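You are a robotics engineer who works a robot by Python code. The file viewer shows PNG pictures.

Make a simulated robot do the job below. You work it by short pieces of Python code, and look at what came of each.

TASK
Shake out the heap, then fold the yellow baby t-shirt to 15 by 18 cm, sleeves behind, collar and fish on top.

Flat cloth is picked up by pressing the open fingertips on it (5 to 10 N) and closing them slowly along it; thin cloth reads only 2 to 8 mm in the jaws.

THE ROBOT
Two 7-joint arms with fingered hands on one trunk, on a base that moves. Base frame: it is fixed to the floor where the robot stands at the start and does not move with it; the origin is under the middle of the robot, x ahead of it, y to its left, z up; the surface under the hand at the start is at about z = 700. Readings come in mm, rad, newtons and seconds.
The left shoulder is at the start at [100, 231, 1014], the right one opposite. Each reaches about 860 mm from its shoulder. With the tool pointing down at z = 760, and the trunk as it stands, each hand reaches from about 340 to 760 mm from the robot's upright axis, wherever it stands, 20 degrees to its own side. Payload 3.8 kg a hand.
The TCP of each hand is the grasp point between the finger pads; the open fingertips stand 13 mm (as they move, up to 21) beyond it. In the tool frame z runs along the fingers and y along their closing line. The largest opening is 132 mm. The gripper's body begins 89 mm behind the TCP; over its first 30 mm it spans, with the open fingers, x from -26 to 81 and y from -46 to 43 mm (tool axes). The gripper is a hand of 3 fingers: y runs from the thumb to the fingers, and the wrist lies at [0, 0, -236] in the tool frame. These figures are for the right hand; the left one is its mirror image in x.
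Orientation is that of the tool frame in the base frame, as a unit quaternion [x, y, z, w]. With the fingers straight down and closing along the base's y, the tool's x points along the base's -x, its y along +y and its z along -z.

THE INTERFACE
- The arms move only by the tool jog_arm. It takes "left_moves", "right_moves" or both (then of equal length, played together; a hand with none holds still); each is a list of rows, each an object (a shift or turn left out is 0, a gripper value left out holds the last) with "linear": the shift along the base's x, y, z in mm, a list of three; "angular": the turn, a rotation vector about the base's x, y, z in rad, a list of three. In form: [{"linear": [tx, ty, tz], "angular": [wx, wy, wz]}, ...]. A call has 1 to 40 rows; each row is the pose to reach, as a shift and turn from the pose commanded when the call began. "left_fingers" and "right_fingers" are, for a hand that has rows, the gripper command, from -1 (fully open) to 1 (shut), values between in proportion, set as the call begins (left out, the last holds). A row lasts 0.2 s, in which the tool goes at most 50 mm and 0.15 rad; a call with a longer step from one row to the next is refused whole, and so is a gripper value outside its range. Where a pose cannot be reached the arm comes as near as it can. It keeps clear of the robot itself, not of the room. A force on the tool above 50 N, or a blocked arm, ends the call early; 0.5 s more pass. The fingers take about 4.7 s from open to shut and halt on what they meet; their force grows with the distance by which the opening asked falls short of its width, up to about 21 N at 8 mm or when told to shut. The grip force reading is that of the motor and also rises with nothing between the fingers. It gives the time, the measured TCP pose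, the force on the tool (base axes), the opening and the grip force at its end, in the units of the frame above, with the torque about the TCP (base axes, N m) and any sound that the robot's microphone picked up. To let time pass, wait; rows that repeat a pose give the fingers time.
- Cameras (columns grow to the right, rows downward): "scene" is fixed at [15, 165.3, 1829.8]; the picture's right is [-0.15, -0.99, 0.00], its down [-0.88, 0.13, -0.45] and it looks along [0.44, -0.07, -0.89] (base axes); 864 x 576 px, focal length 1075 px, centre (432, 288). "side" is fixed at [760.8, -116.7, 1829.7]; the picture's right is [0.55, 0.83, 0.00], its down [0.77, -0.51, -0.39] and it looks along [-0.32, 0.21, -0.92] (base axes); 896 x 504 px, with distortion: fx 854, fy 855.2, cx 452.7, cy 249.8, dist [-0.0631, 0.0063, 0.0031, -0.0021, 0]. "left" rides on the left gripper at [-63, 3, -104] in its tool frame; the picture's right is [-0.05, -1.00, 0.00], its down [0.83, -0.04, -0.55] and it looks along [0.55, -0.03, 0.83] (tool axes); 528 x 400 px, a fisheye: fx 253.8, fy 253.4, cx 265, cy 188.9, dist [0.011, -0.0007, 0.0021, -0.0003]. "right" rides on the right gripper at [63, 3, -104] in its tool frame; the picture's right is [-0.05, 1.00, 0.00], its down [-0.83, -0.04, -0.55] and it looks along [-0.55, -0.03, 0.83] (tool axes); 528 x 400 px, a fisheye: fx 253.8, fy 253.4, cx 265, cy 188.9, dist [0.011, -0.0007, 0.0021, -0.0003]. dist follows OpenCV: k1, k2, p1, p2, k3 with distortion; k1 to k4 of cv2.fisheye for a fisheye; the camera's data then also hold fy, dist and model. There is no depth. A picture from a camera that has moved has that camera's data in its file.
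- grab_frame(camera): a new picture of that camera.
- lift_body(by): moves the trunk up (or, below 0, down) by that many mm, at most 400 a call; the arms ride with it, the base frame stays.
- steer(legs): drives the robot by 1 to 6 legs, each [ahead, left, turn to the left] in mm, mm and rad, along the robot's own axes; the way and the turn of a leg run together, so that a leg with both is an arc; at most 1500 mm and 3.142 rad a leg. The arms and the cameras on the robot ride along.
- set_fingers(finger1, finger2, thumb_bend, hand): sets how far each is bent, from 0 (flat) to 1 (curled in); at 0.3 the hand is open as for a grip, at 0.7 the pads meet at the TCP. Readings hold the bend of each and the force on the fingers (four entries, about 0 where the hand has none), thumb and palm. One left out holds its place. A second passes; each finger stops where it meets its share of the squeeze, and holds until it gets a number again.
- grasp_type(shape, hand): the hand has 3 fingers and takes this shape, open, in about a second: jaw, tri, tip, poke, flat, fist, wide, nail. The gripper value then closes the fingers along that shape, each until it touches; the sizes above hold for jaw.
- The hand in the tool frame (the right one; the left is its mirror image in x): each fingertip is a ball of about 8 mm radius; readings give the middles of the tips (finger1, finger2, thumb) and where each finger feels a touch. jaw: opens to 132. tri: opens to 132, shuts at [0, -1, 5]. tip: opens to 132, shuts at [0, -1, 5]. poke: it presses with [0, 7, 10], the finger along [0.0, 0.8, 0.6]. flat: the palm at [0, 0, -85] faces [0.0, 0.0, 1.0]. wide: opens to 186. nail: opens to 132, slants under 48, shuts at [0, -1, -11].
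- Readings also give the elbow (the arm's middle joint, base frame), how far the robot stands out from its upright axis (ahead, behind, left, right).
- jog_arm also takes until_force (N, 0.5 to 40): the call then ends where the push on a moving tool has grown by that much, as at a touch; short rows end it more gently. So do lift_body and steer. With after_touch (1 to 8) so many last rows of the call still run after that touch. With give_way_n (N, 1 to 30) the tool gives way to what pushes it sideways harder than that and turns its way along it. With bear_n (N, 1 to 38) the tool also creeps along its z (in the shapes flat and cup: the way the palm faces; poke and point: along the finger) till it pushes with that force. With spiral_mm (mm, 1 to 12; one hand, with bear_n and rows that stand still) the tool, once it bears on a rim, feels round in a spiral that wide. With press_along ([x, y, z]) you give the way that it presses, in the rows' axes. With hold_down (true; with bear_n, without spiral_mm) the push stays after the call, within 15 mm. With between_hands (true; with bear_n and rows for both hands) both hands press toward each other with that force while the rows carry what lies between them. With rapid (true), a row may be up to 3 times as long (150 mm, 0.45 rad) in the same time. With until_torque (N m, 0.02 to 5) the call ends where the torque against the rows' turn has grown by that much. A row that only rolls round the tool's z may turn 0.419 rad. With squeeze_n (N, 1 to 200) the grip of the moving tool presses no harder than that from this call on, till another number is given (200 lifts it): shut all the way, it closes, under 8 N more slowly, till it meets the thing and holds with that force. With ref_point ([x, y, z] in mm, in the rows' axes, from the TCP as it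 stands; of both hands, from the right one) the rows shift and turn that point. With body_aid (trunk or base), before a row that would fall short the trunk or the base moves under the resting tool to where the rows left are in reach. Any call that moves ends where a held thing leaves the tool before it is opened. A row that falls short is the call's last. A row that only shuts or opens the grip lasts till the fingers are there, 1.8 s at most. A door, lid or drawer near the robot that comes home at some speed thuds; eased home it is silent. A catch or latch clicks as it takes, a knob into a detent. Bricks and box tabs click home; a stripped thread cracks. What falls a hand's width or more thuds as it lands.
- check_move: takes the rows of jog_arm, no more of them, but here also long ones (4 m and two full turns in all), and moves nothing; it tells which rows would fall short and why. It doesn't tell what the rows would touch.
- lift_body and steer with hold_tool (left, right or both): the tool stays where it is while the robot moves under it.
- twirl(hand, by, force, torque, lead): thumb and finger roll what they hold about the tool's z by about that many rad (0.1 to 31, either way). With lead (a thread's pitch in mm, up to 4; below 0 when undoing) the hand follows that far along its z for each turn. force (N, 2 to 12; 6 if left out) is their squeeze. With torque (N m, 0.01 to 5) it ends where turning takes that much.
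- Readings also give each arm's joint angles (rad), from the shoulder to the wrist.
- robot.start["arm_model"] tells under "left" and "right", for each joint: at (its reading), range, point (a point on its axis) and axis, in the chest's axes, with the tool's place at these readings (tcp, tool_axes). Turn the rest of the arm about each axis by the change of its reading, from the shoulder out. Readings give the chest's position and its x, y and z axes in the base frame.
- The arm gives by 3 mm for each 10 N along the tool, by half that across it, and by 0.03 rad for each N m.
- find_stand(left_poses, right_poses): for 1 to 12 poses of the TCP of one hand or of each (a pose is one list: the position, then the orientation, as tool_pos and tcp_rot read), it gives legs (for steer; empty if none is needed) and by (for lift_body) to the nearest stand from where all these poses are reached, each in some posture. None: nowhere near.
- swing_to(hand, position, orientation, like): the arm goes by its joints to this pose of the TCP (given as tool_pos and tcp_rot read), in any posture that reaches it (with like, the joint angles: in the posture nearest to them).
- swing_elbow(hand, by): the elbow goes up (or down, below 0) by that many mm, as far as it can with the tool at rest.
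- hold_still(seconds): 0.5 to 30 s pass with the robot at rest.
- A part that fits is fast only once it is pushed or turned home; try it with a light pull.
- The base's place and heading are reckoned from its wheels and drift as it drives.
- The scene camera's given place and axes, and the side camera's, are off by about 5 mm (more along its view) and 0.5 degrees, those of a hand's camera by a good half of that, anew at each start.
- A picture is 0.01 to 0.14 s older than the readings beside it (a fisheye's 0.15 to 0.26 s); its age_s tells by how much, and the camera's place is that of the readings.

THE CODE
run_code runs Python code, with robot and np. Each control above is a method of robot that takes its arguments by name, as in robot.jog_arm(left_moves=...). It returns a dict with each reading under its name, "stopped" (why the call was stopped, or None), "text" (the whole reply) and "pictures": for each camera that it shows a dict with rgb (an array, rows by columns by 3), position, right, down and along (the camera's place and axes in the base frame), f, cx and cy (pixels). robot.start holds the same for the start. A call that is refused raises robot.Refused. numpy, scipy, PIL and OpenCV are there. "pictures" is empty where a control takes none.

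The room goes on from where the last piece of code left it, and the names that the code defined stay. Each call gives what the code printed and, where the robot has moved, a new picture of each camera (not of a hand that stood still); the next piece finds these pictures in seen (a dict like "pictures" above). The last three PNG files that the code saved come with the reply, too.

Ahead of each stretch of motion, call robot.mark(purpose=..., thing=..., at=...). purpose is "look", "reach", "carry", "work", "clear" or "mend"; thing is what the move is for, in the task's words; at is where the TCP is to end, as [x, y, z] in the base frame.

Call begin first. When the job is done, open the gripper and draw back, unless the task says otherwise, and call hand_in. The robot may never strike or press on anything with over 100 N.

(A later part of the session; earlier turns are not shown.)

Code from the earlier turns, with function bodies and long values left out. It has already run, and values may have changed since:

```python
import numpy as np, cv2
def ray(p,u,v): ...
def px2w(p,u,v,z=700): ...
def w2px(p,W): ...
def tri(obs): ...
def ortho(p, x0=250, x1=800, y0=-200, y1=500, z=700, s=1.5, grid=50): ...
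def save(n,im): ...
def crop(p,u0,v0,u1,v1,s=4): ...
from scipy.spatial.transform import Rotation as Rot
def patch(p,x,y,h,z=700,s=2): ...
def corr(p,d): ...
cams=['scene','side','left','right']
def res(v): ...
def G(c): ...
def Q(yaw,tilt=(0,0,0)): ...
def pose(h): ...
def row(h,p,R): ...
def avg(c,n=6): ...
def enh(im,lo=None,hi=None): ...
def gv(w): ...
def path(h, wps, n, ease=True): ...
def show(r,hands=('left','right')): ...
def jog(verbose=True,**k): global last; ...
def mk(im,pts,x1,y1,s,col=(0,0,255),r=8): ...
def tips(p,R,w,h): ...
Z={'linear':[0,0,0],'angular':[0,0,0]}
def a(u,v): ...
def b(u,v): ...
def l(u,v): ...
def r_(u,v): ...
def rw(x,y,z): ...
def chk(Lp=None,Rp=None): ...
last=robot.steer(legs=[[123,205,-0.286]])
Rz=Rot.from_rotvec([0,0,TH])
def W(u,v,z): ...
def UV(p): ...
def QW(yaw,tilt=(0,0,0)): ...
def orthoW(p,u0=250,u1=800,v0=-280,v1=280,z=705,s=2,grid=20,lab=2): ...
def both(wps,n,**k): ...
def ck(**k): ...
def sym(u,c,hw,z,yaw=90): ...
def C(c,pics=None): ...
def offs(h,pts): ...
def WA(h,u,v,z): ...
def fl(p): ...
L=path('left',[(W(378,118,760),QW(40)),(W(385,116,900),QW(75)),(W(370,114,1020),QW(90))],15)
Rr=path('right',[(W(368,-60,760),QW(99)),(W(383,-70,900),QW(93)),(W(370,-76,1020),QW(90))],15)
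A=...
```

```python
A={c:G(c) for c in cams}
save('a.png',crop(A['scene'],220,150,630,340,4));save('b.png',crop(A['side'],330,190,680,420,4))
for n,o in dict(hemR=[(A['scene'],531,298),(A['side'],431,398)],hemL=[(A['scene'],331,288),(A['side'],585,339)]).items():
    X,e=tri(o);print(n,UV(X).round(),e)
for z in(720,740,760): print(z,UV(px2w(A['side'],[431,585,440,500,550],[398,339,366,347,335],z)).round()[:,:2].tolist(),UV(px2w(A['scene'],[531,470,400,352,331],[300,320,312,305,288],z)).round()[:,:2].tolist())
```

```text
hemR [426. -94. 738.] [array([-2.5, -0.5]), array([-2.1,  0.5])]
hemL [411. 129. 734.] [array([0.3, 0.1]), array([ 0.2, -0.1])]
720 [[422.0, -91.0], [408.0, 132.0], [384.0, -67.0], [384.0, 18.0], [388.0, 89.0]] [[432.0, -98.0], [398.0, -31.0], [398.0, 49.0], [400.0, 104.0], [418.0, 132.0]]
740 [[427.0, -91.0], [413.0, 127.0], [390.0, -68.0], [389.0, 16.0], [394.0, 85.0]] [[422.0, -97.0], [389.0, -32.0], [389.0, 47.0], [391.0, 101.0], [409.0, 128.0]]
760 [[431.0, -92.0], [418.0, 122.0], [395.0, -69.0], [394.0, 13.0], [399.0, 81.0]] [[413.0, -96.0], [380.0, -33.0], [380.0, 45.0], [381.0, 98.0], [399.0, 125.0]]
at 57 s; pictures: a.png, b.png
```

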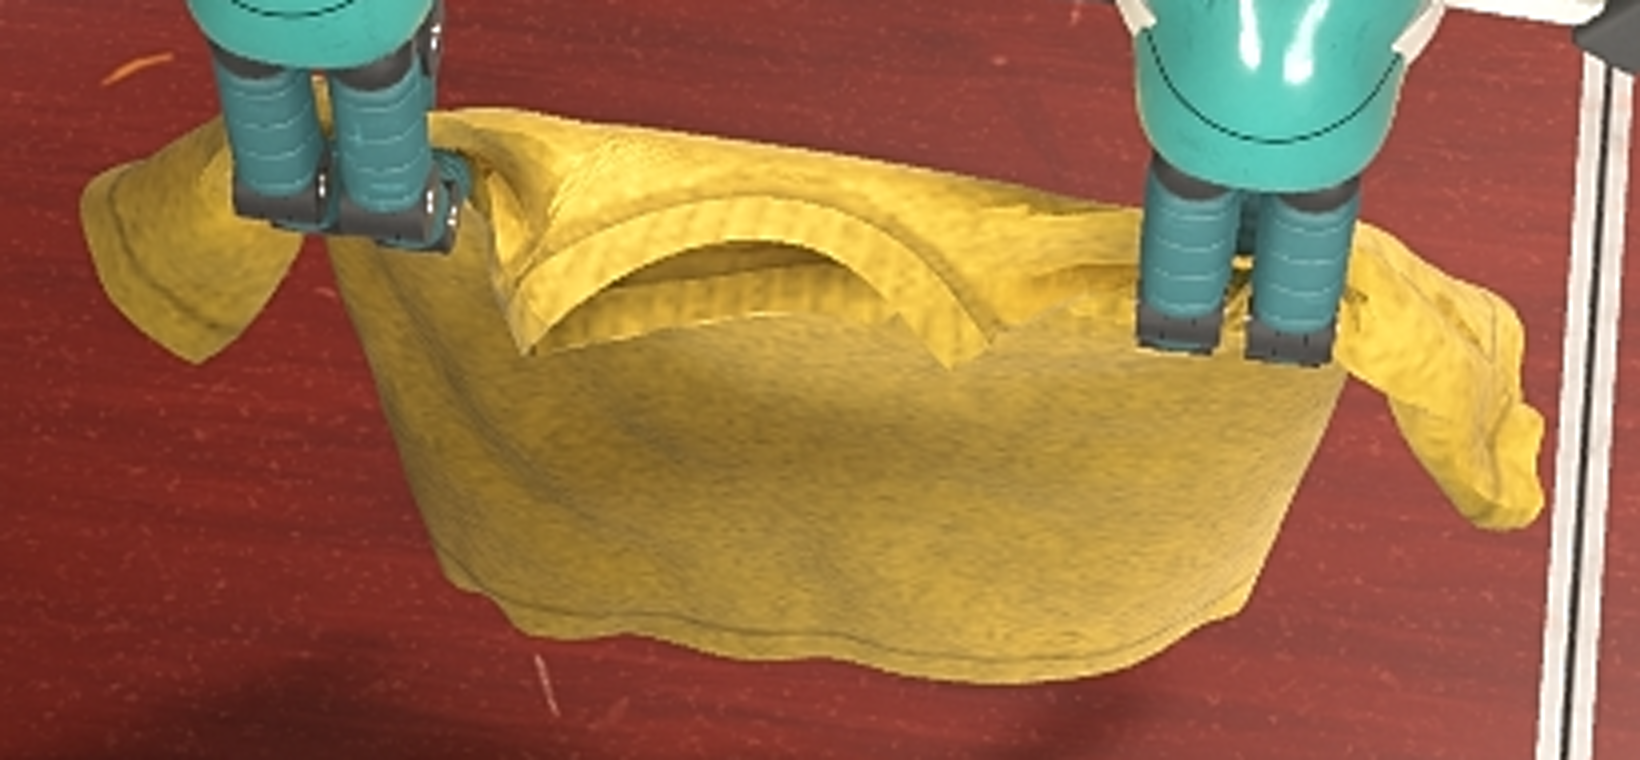

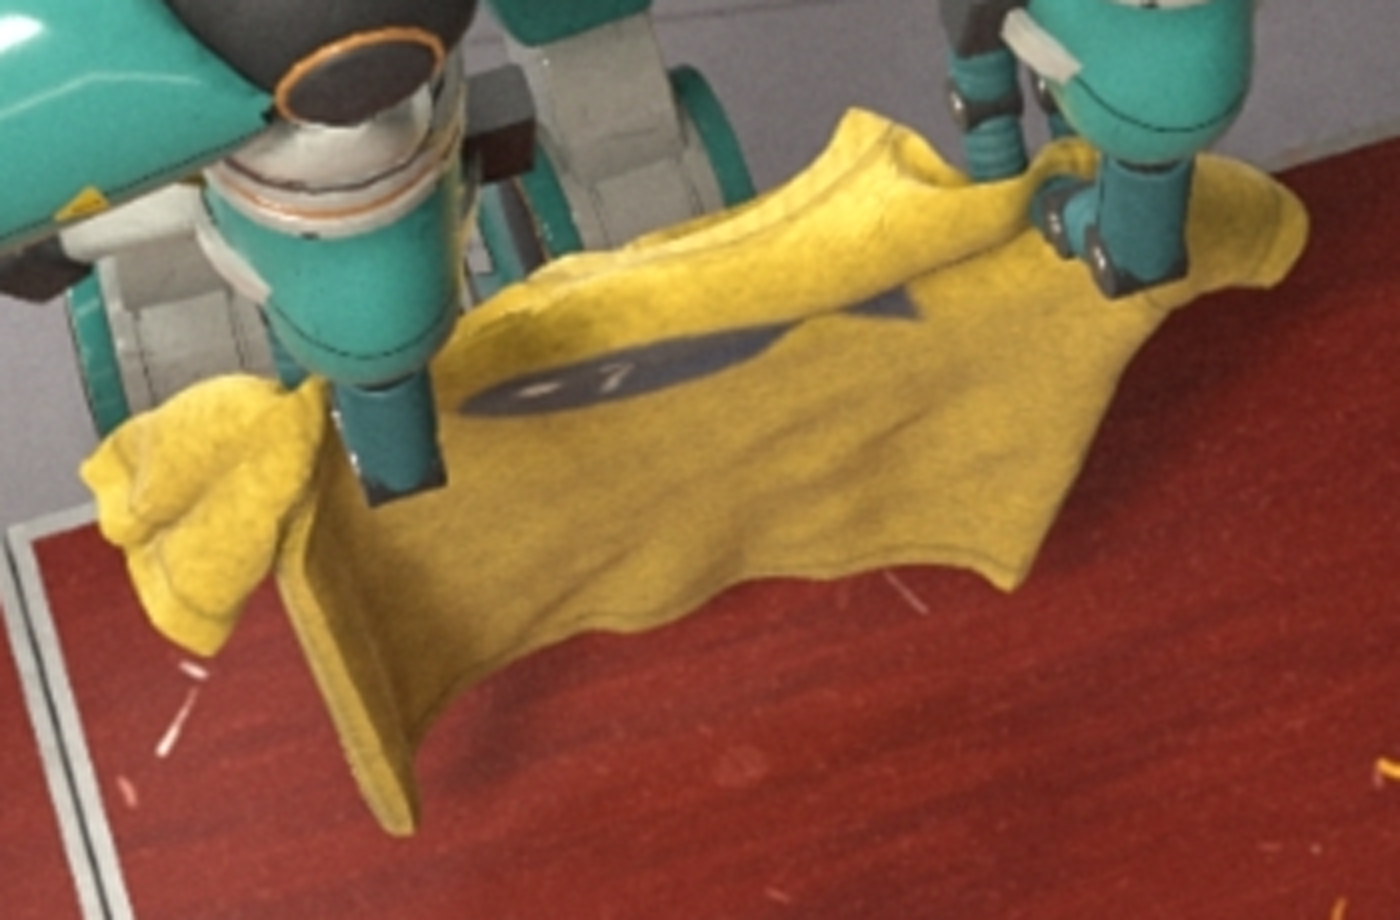

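```python
robot.mark(purpose='carry',thing='lay the yellow t-shirt face down',at=fl(W(645,104,730)))
L=path('left',[(W(335,104,1010),QW(110))],8);Rr=path('right',[(W(335,-81,1010),QW(62))],8)
if ck(left_moves=L,right_moves=Rr): 
    jog(left_moves=L+[L[-1]]*2,right_moves=Rr+[Rr[-1]]*2)
    A={c:G(c) for c in cams}
    save('a.png',crop(A['scene'],220,170,640,380,3));save('b.png',crop(A['side'],320,170,680,420,3))
```

```text
every row is in reach
t 59.4 stopped None
left [498.2, 199.9, 1010.4] F [-1.1, -3.0, -0.2] w 0.0 gf 21.2 tips [[-11.6, 1.8, 5.5], [11.7, 4.0, 4.9], [-0.1, -10.8, 3.1]] ff [0.1, 0.0, 0.1, 0.0, 0.0, 0.0] q [2.697, 1.199, -1.281, 2.126, -0.836, 1.696, 1.934] elb [562.9, 487.0, 1190.1]
right [447.9, 22.6, 1010.1] F [1.0, 3.0, -0.2] w 0.0 gf 21.5 tips [[11.5, 2.6, 4.2], [-11.7, 2.7, 5.6], [0.1, -10.3, 2.9]] ff [0.0, 0.0, 0.0, 0.0, 0.0, 0.0] q [2.665, 1.126, -1.241, 2.091, 2.293, -1.707, -1.016] elb [366.1, -258.1, 1187.9]
at 60 s; pictures: scene, right, left, side, a.png, b.png
```

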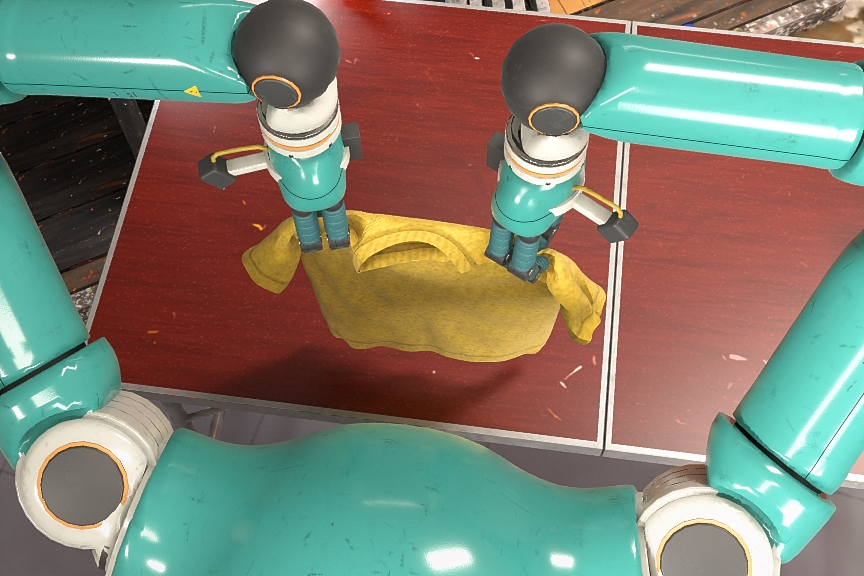

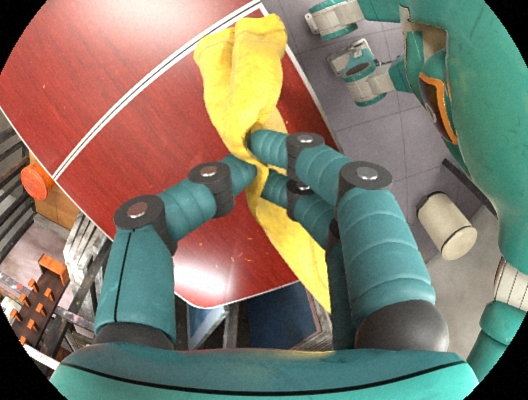

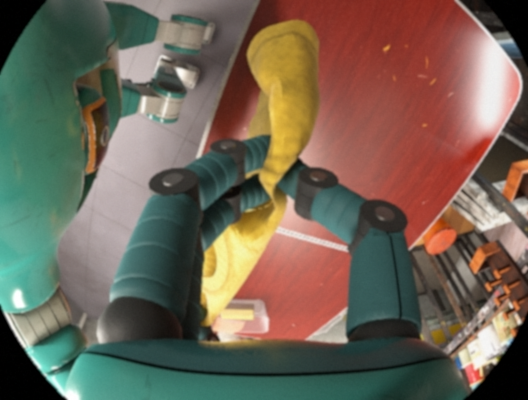

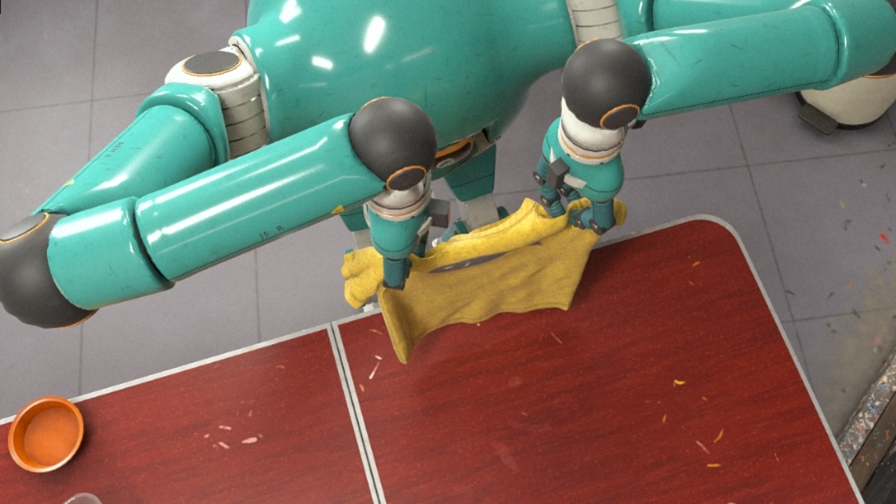

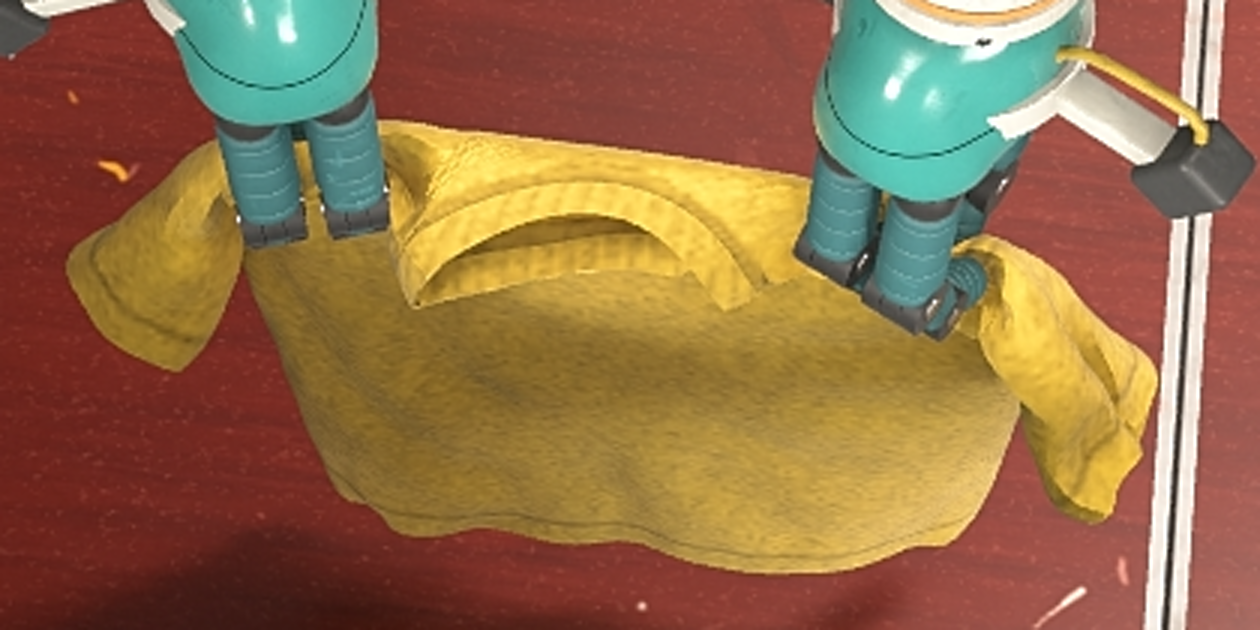

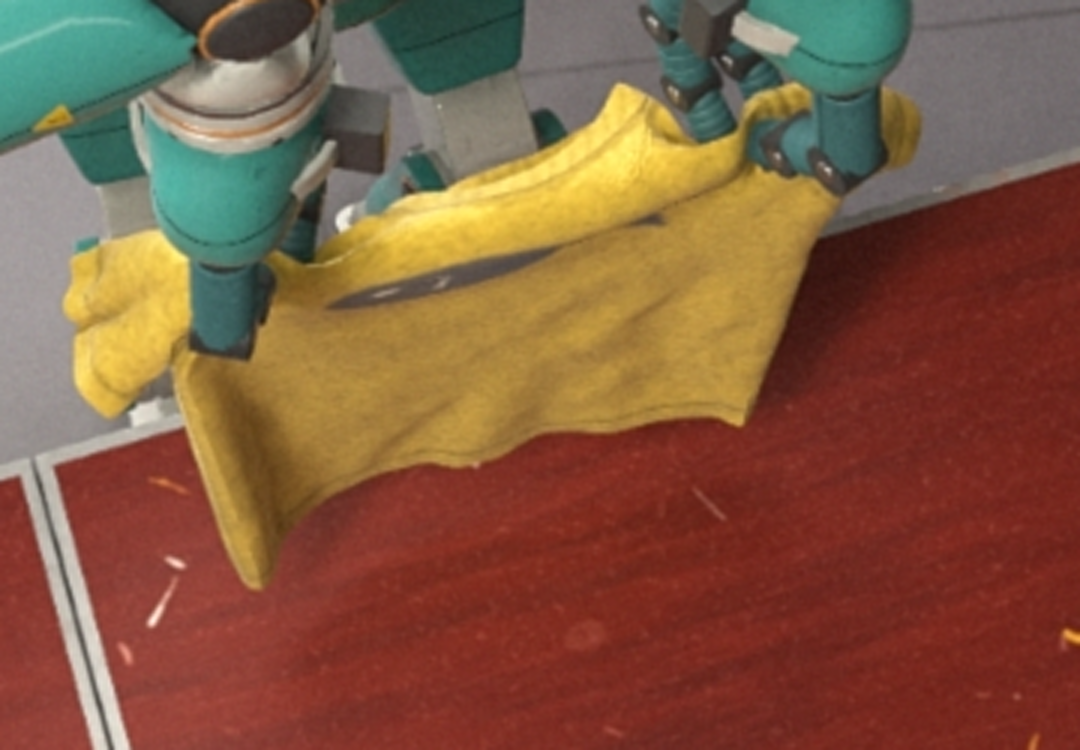

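```python
def lr(u,c,z,hw=93,yl=90,yr=90): return ((W(u,c+hw,z),QW(yl)),(W(u,c-hw,z),QW(yr)))
L,Rr=both([lr(338,8,986,92,108,65),lr(385,38,972,92,104,70),lr(450,38,935,93,100,78),lr(535,20,855,93,95,85),lr(625,12,770,93),lr(655,12,732,93)],24)
if ck(left_moves=L,right_moves=Rr): 
    jog(left_moves=L,right_moves=Rr)
    A={c:G(c) for c in cams}
    save('a.png',np.hstack([orthoW(A['scene'],340,740,-210,230,s=2.1,grid=40),orthoW(A['side'],340,740,-210,230,s=2.1,grid=40)]))
```

```text
every row is in reach
t 69.5 stopped None
left [804.3, 113.3, 731.5] F [-0.6, -2.3, 0.3] w 0.0 gf 20.6 tips [[-11.6, 1.8, 5.5], [11.7, 4.0, 4.9], [-0.1, -10.8, 3.1]] ff [0.0, 0.1, 0.1, 0.0, 0.0, 0.0] q [2.098, 0.717, -1.524, 1.042, -1.421, 1.419, 0.775] elb [634.1, 353.9, 1010.1]
right [753.4, -65.6, 732.7] F [0.9, 2.5, 0.4] w 0.0 gf 20.5 tips [[11.5, 2.6, 4.2], [-11.7, 2.7, 5.6], [0.1, -10.3, 2.9]] ff [0.0, 0.0, 0.1, 0.1, 0.1, 0.0] q [2.091, 0.674, -1.484, 1.018, 1.686, -1.436, -2.346] elb [482.0, -186.0, 1005.0]
at 70 s; pictures: scene, right, left, side, a.png
```

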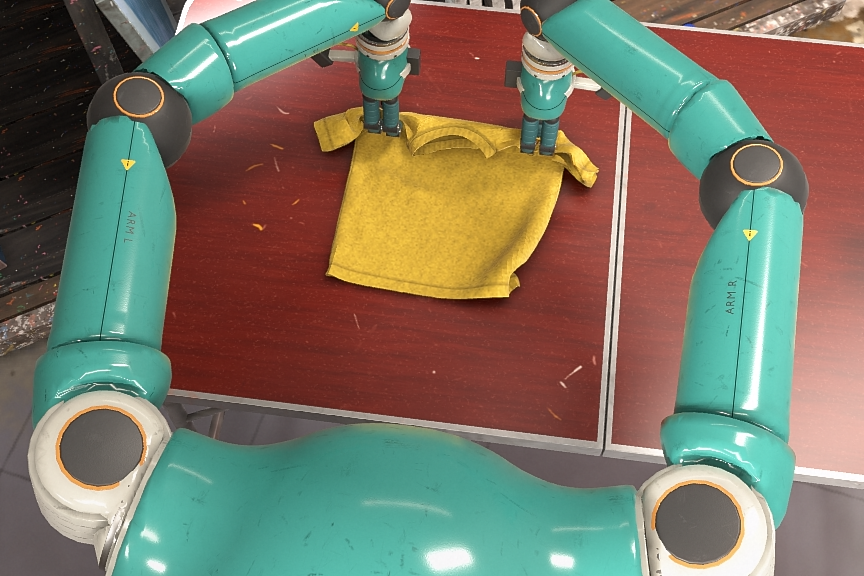

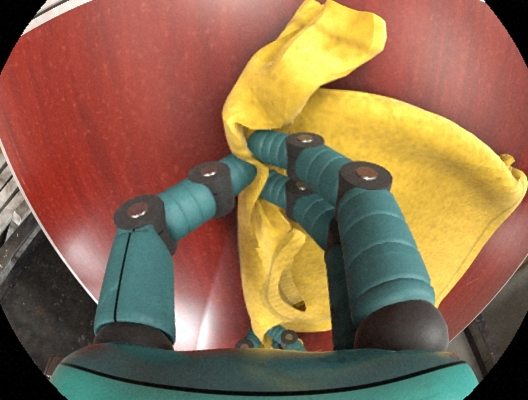

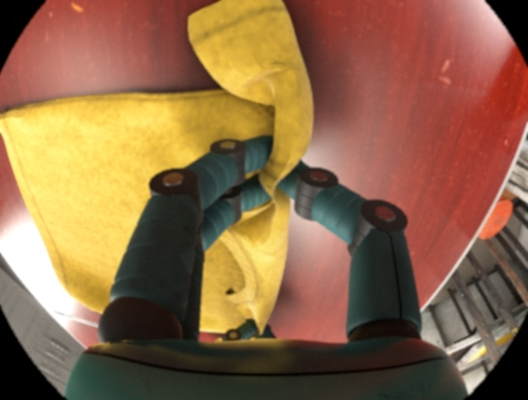

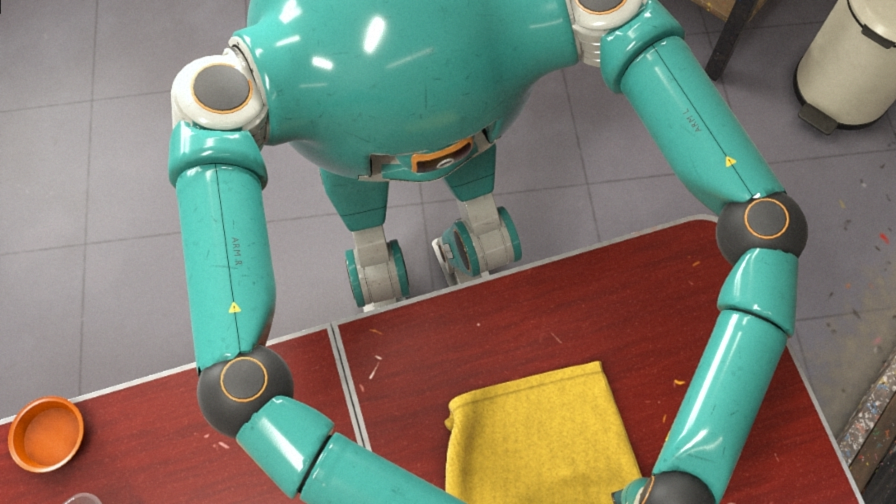

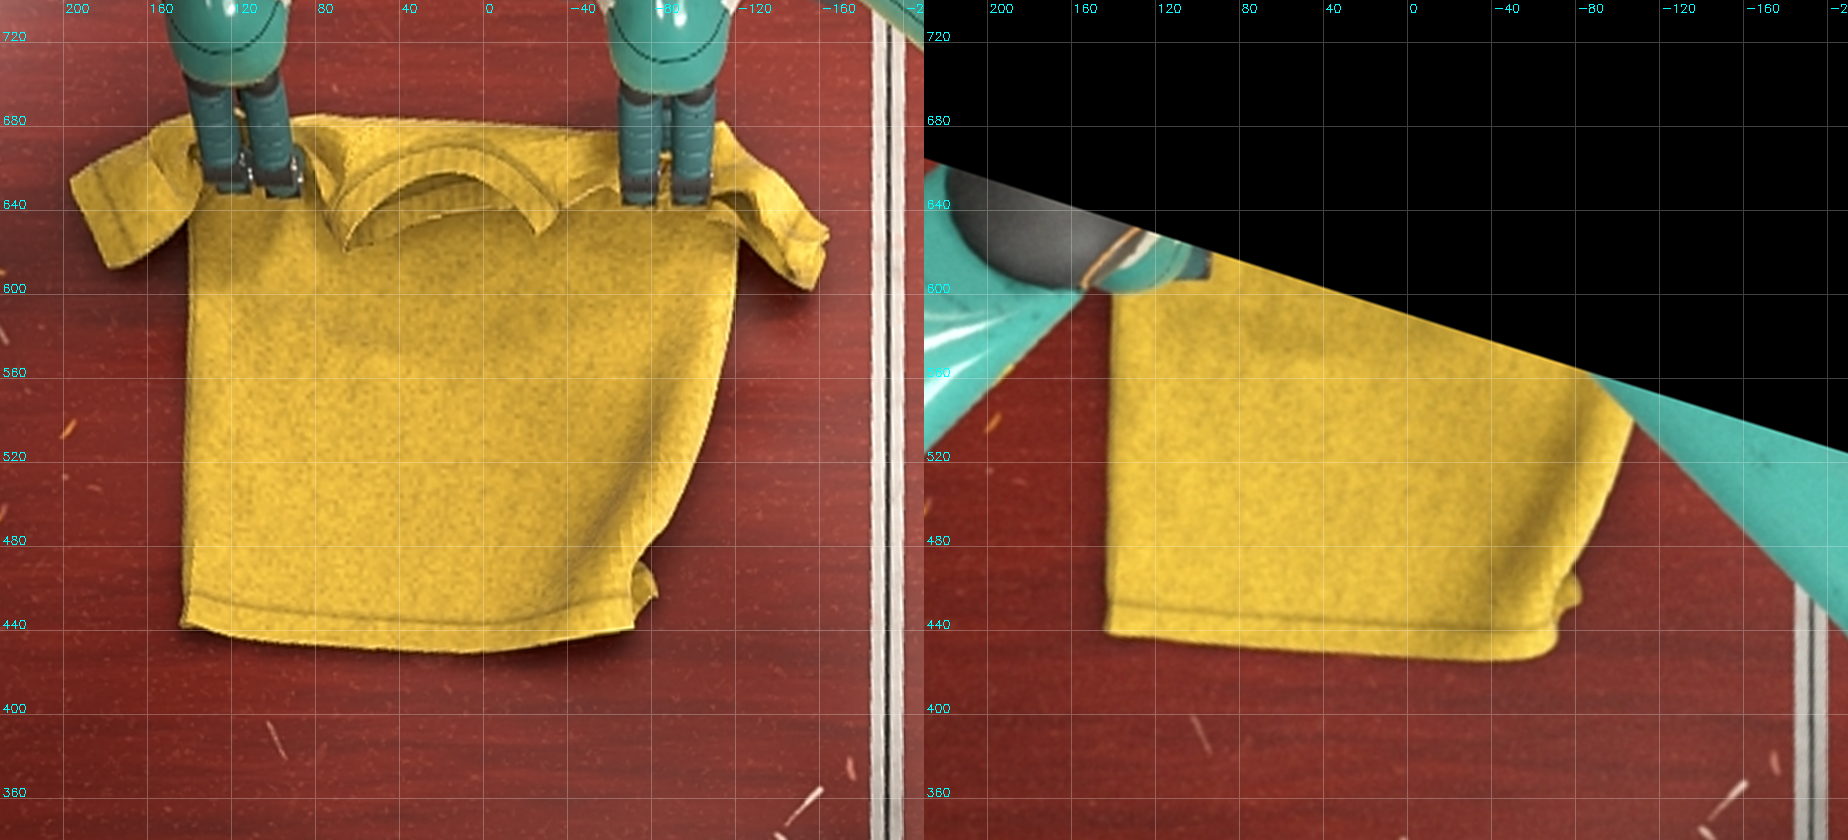

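```python
robot.mark(purpose='clear',thing='shoulders of the yellow t-shirt',at=fl(W(640,108,775)))
L=path('left',[(W(660,104,732),None)],3);Rr=path('right',[(W(660,-80,732),None)],3)
L+= [row('left',W(u,v,z),QW(90)) for u,v,z in((660,104,734),(658,104,742),(652,105,757),(645,106,770),(640,107,775))]
Rr+=[row('right',W(u,v,z),QW(90)) for u,v,z in((660,-80,734),(658,-80,742),(652,-81,757),(645,-82,770),(640,-83,775))]
if ck(left_moves=L,right_moves=Rr): 
    jog(left_moves=L,right_moves=Rr,left_fingers=gv(26),right_fingers=gv(26))
    A={c:G(c) for c in cams}
    save('a.png',orthoW(A['scene'],400,780,-210,230,s=3,grid=40))
```

```text
every row is in reach
t 72.6 stopped None
left [792.6, 118.9, 774.6] F [0.2, 0.4, -0.1] w 27.6 gf 0.0 tips [[-12.5, 21.5, 5.7], [11.8, 21.4, 5.1], [-0.2, -22.1, 3.7]] ff [0.1, 0.0, 0.1, 0.1, 0.0, 0.0] q [2.159, 0.789, -1.504, 1.162, -1.407, 1.473, 0.838] elb [633.9, 372.1, 1035.1]
right [739.5, -64.3, 773.8] F [0.4, 0.0, -0.3] w 26.8 gf 0.0 tips [[12.0, 21.0, 5.6], [-12.2, 20.6, 5.4], [0.5, -22.3, 3.8]] ff [0.1, 0.1, 0.0, 0.0, 0.0, 0.1] q [2.138, 0.744, -1.447, 1.138, 1.693, -1.501, -2.279] elb [474.1, -201.9, 1026.8]
at 73 s; pictures: scene, right, left, side, a.png
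```

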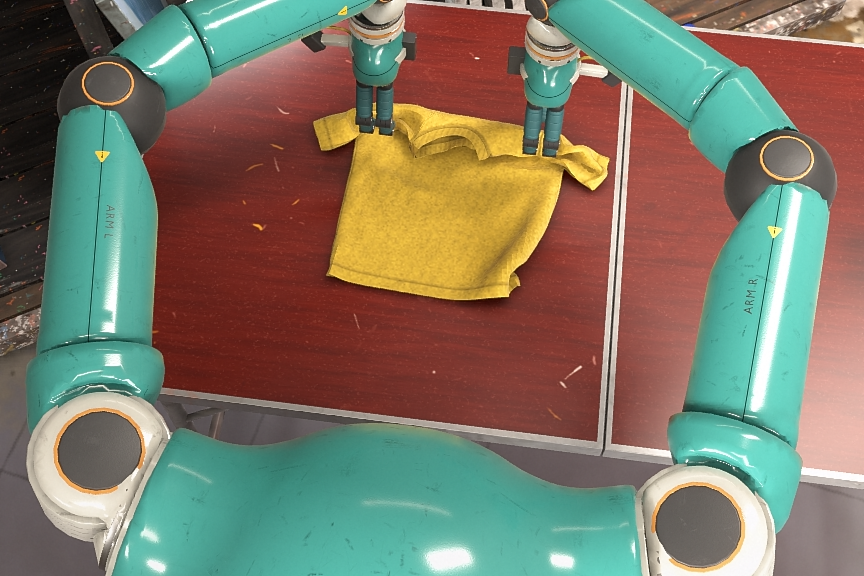

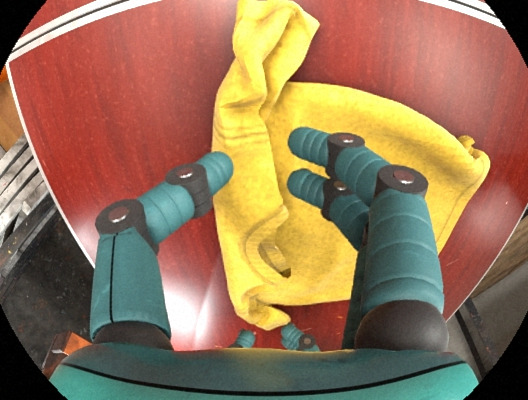

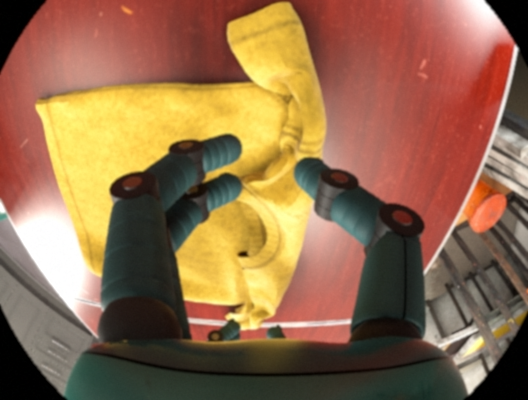

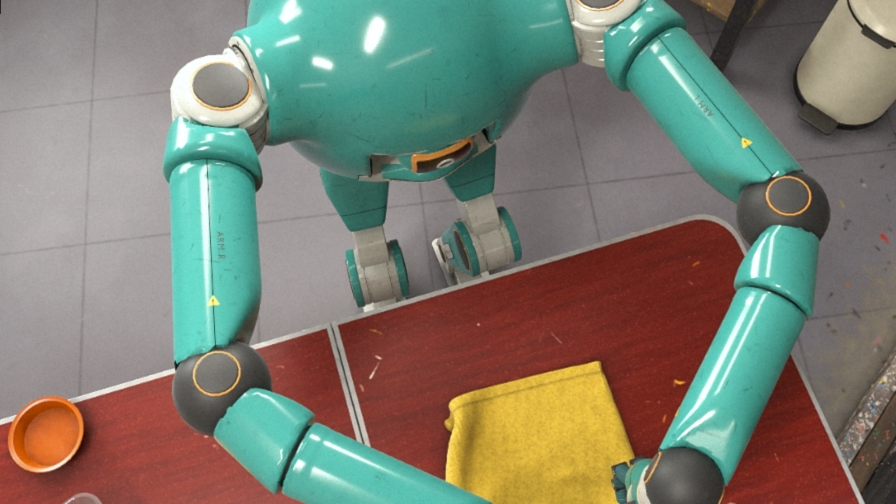

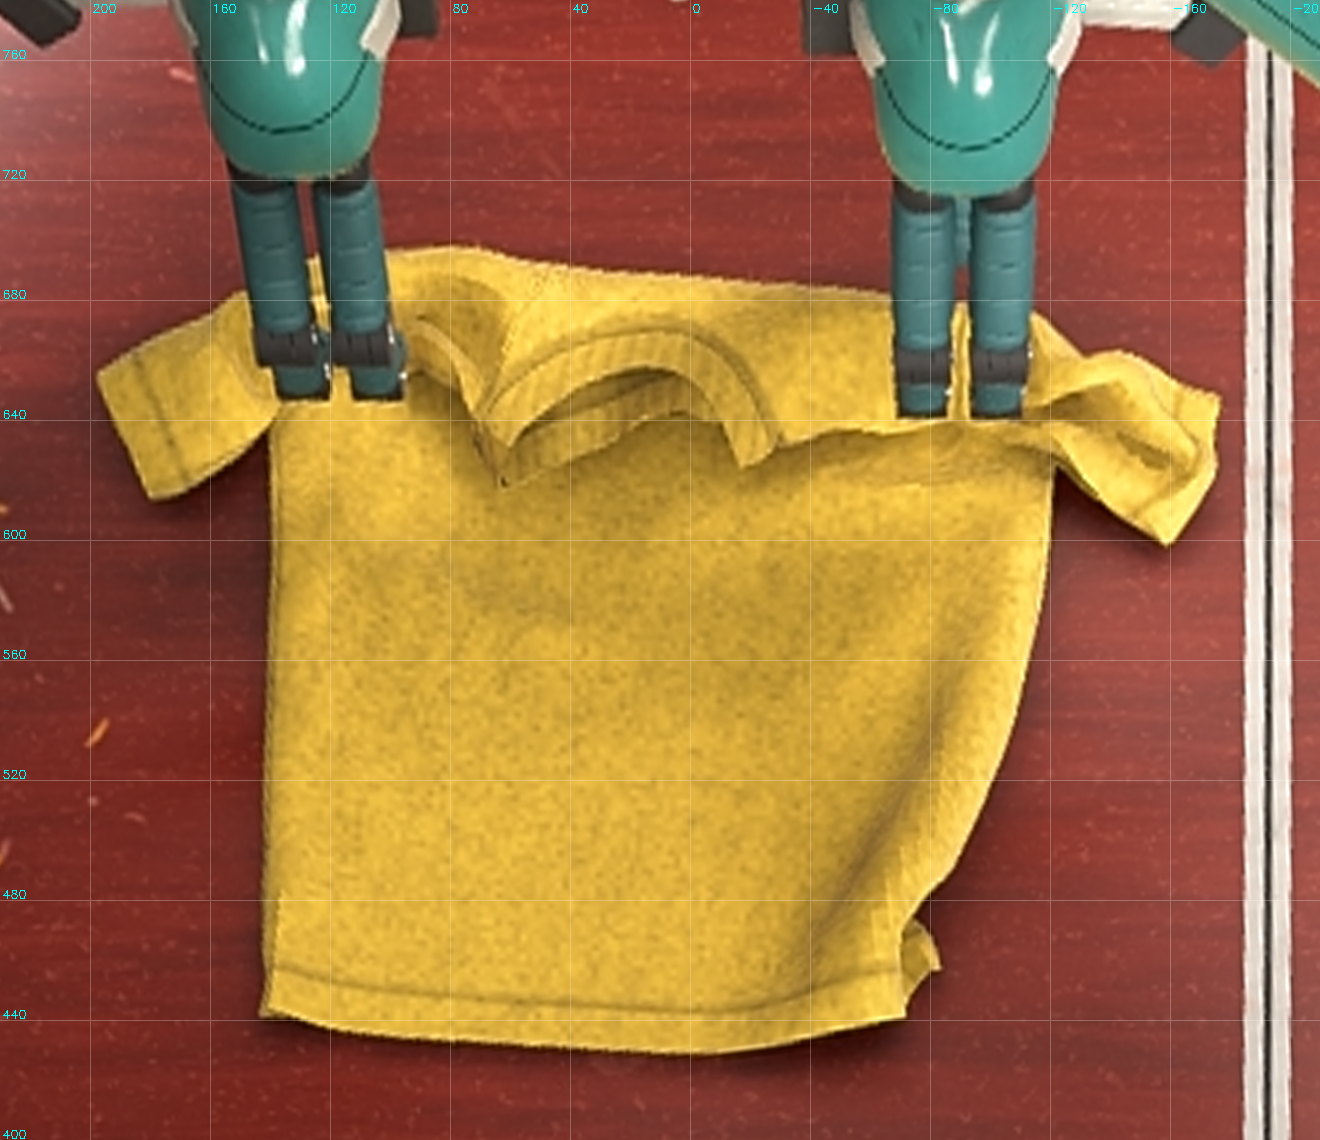

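```python
A={c:avg(c,3) for c in cams}
save('a.png',np.hstack([orthoW(A['left'],590,720,-10,210,s=4,z=720),orthoW(A['right'],590,720,-190,30,s=4,z=720)]))
save('b.png',orthoW(A['scene'],590,720,-190,210,s=4.4,z=720))
save('c.png',np.hstack([crop(A['left'],180,0,350,340,4),crop(A['right'],190,0,360,340,4)]))
offs('left',[(815,162),(855,240),(691,282)]);offs('right',[(902,-20),(690,-165),(800,-195)])
```

```text
left (815, 162) 0.52 [-11.9  -1.9]
left (855, 240) 1.0 [6.2 3.9]
left (691, 282) 0.12 [13.7 24.7]
right (902, -20) 0.39 [17.6  4. ]
right (690, -165) 0.7 [-12.9 -24. ]
right (800, -195) 0.81 [19.5  4.6]
at 73 s; pictures: a.png, b.png, c.png
```

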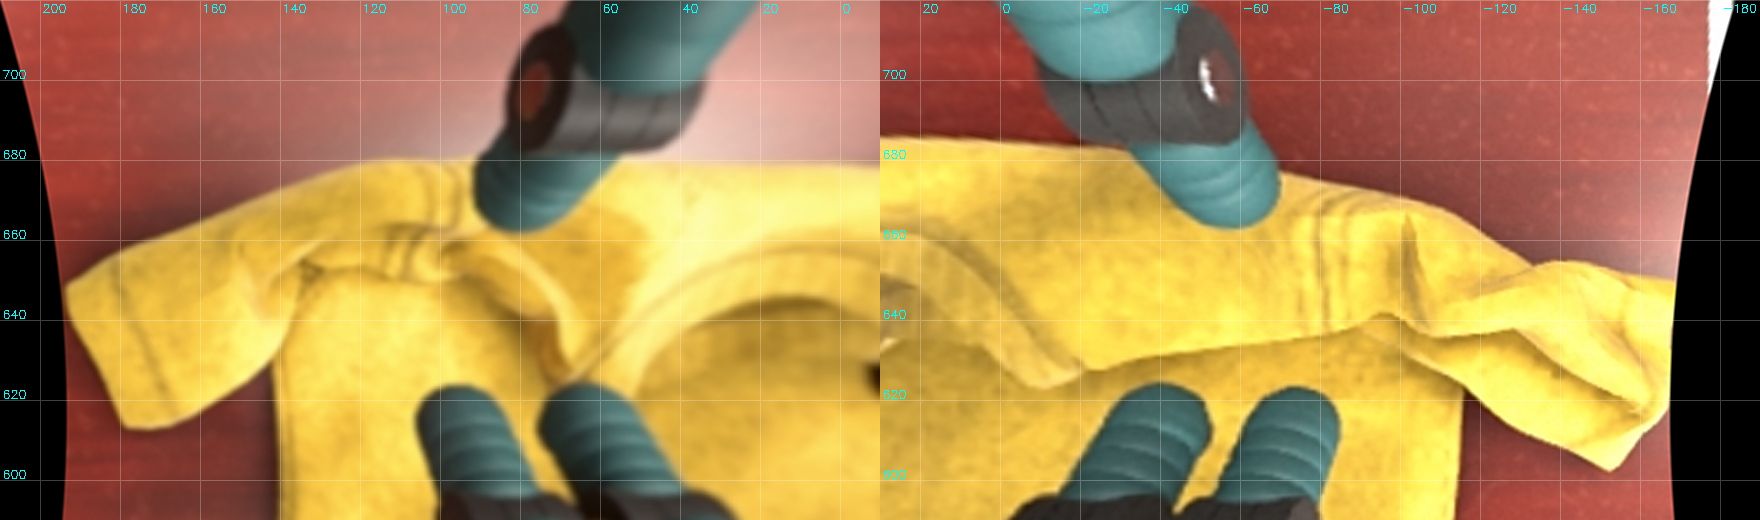

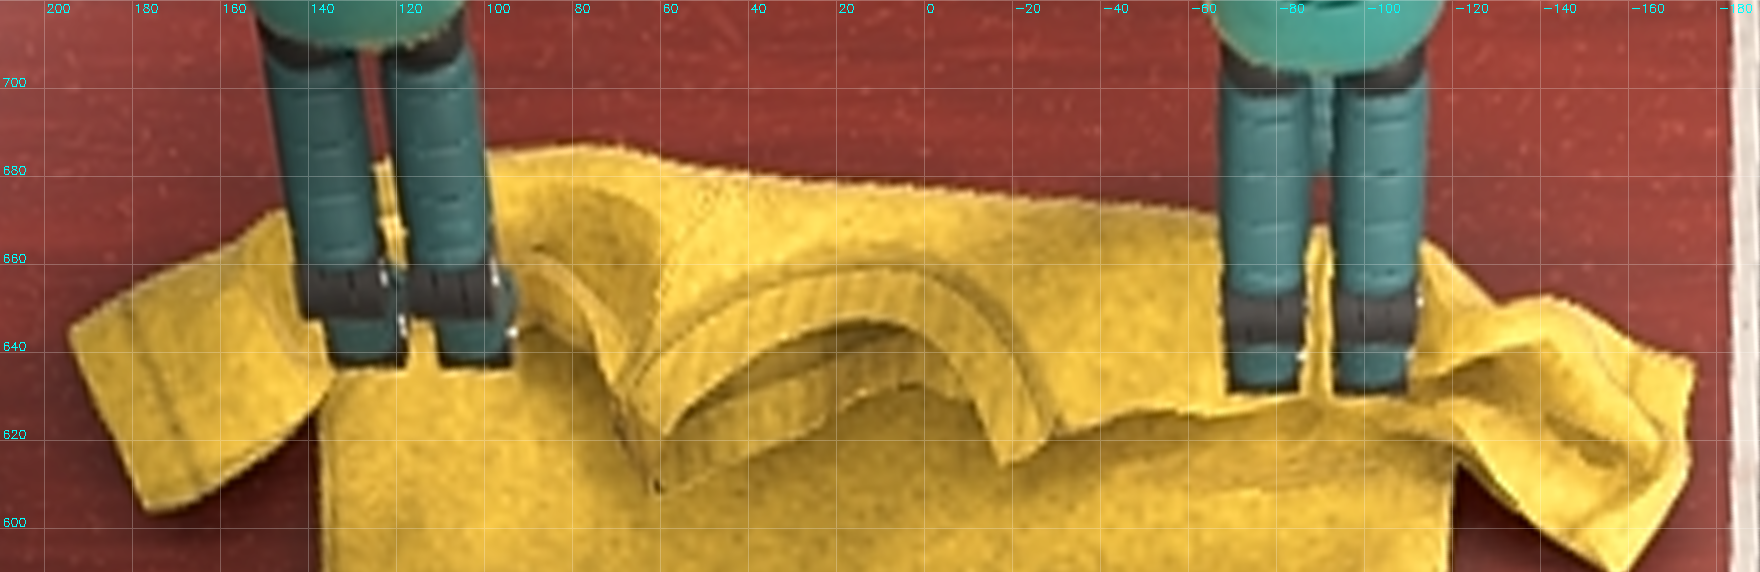

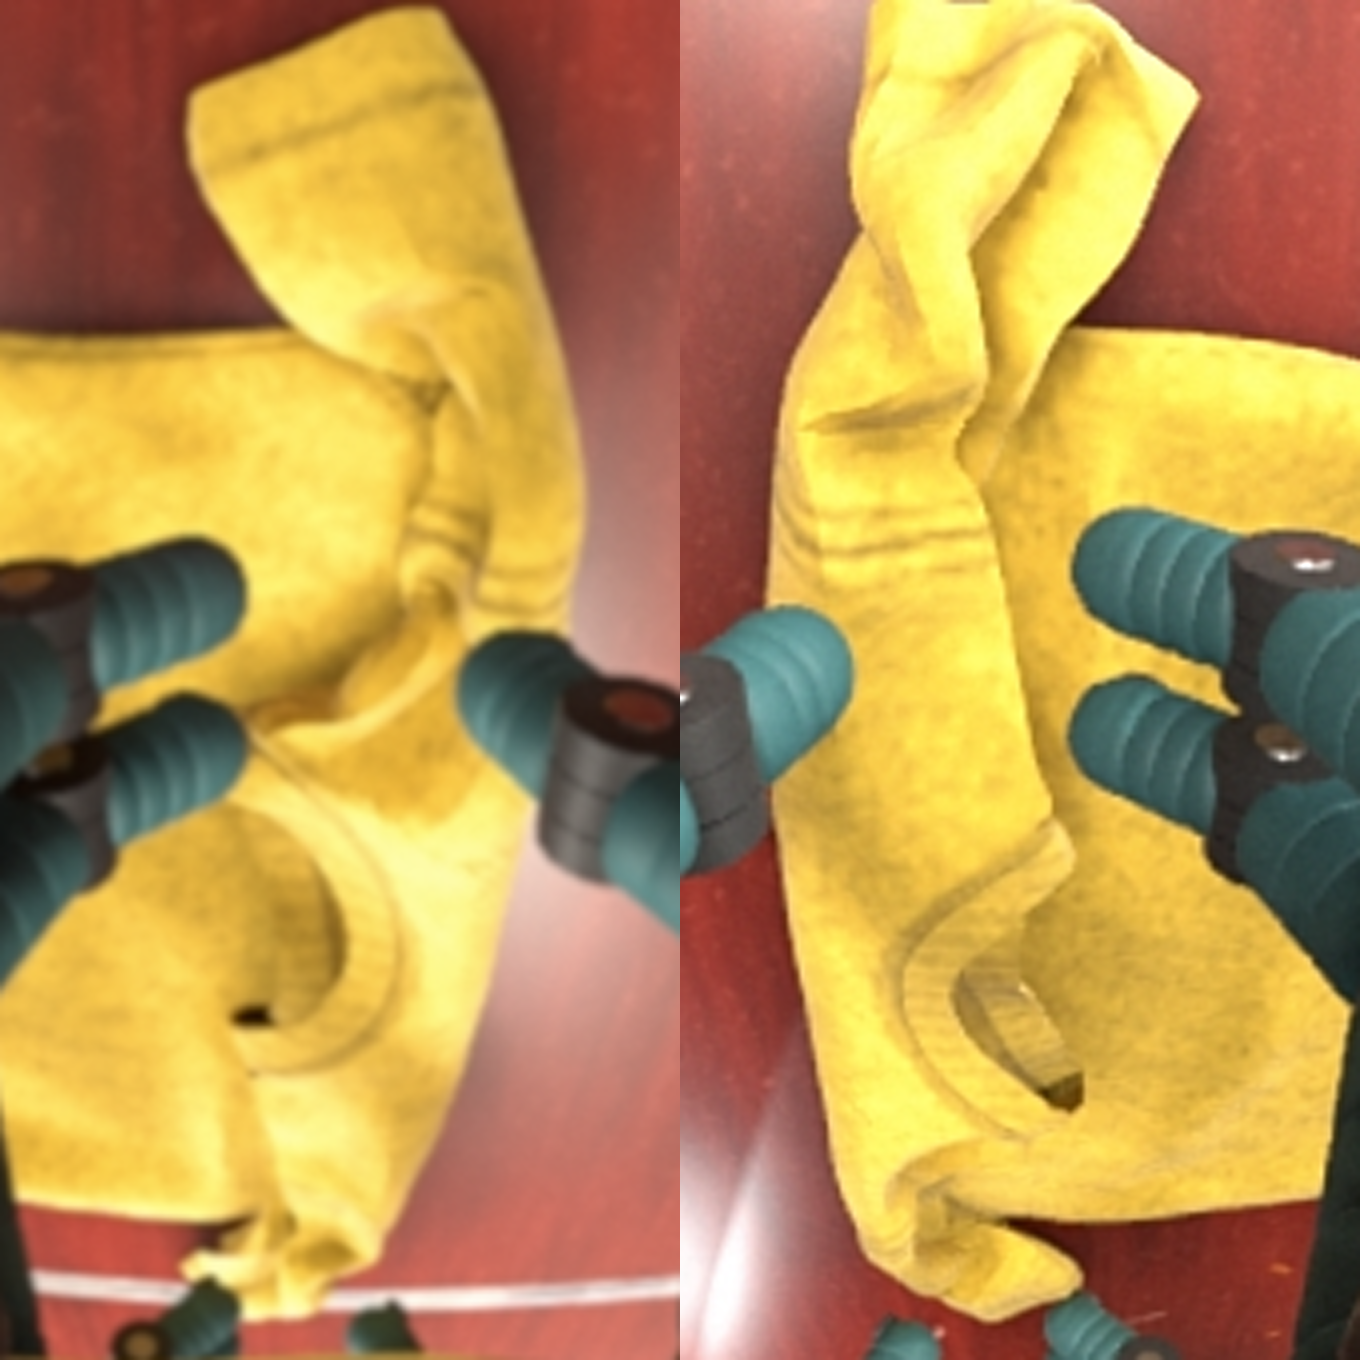

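```python
def QT(yaw,pitch=0,roll=0):
    # pitch>0: tool points ahead (+u); roll>0: tool points left (+v)
    return Rz*Rot.from_rotvec([np.radians(roll),0,0])*Rot.from_rotvec([0,-np.radians(pitch),0])*Q(yaw)
def at_tip(h,u,v,z,R,t): return (WA(h,u,v,z)-R.apply(t),R)
Rs=QT(90,25);ft=[0,43,5]
robot.mark(purpose='mend',thing='turn the collar flap of the yellow t-shirt back out',at=fl(at_tip('left',712,90,718,Rs,ft)[0]))
L=path('left',[at_tip('left',603,92,748,QT(90,18),ft),at_tip('left',602,90,722,Rs,ft)],8)
Rr=path('right',[at_tip('right',601,-66,748,QT(90,18),ft),at_tip('right',600,-62,722,Rs,ft)],8)
if ck(left_moves=L,right_moves=Rr):
    jog(left_moves=L,right_moves=Rr,left_fingers=gv(70),right_fingers=gv(70))
    for h in('left','right'):
        p,R=pose(h);print(h,[UV(p+R.apply(t)).round(1) for t in last[h+'_fingertips']])
    A={c:G(c) for c in cams}
    save('a.png',np.hstack([crop(A['left'],100,20,430,330,2.6),crop(A['right'],100,20,430,330,2.6)]))
```

```text
every row is in reach
t 74.6 stopped None
left [784.3, 104.8, 744.6] F [-0.1, 0.4, -0.2] w 69.2 gf 0.0 tips [[-12.2, 43.0, 5.1], [11.6, 42.6, 5.1], [-0.2, -43.8, 3.9]] ff [0.0, 0.1, 0.0, 0.0, 0.0, 0.0] q [2.147, 0.927, -1.625, 1.682, -1.908, 1.159, 1.351] elb [633.9, 416.0, 1037.9]
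right [745.7, -38.1, 744.4] F [0.3, 0.1, 0.3] w 68.6 gf 0.1 tips [[12.3, 42.7, 6.4], [-12.1, 42.8, 5.0], [0.1, -43.7, 4.3]] ff [0.1, 0.1, 0.1, 0.1, 0.0, 0.0] q [2.14, 0.841, -1.595, 1.625, 1.227, -1.197, -1.768] elb [457.9, -229.1, 1031.1]
left [array([600. , 103.6, 721.8]), array([600.3,  79.8, 722. ]), array([678.1,  91.4, 759.6])]
right [array([603.2, -68.9, 720.4]), array([602.5, -44.5, 721.7]), array([680.5, -56.8, 759.1])]
at 75 s; pictures: scene, right, left, side, a.png
```

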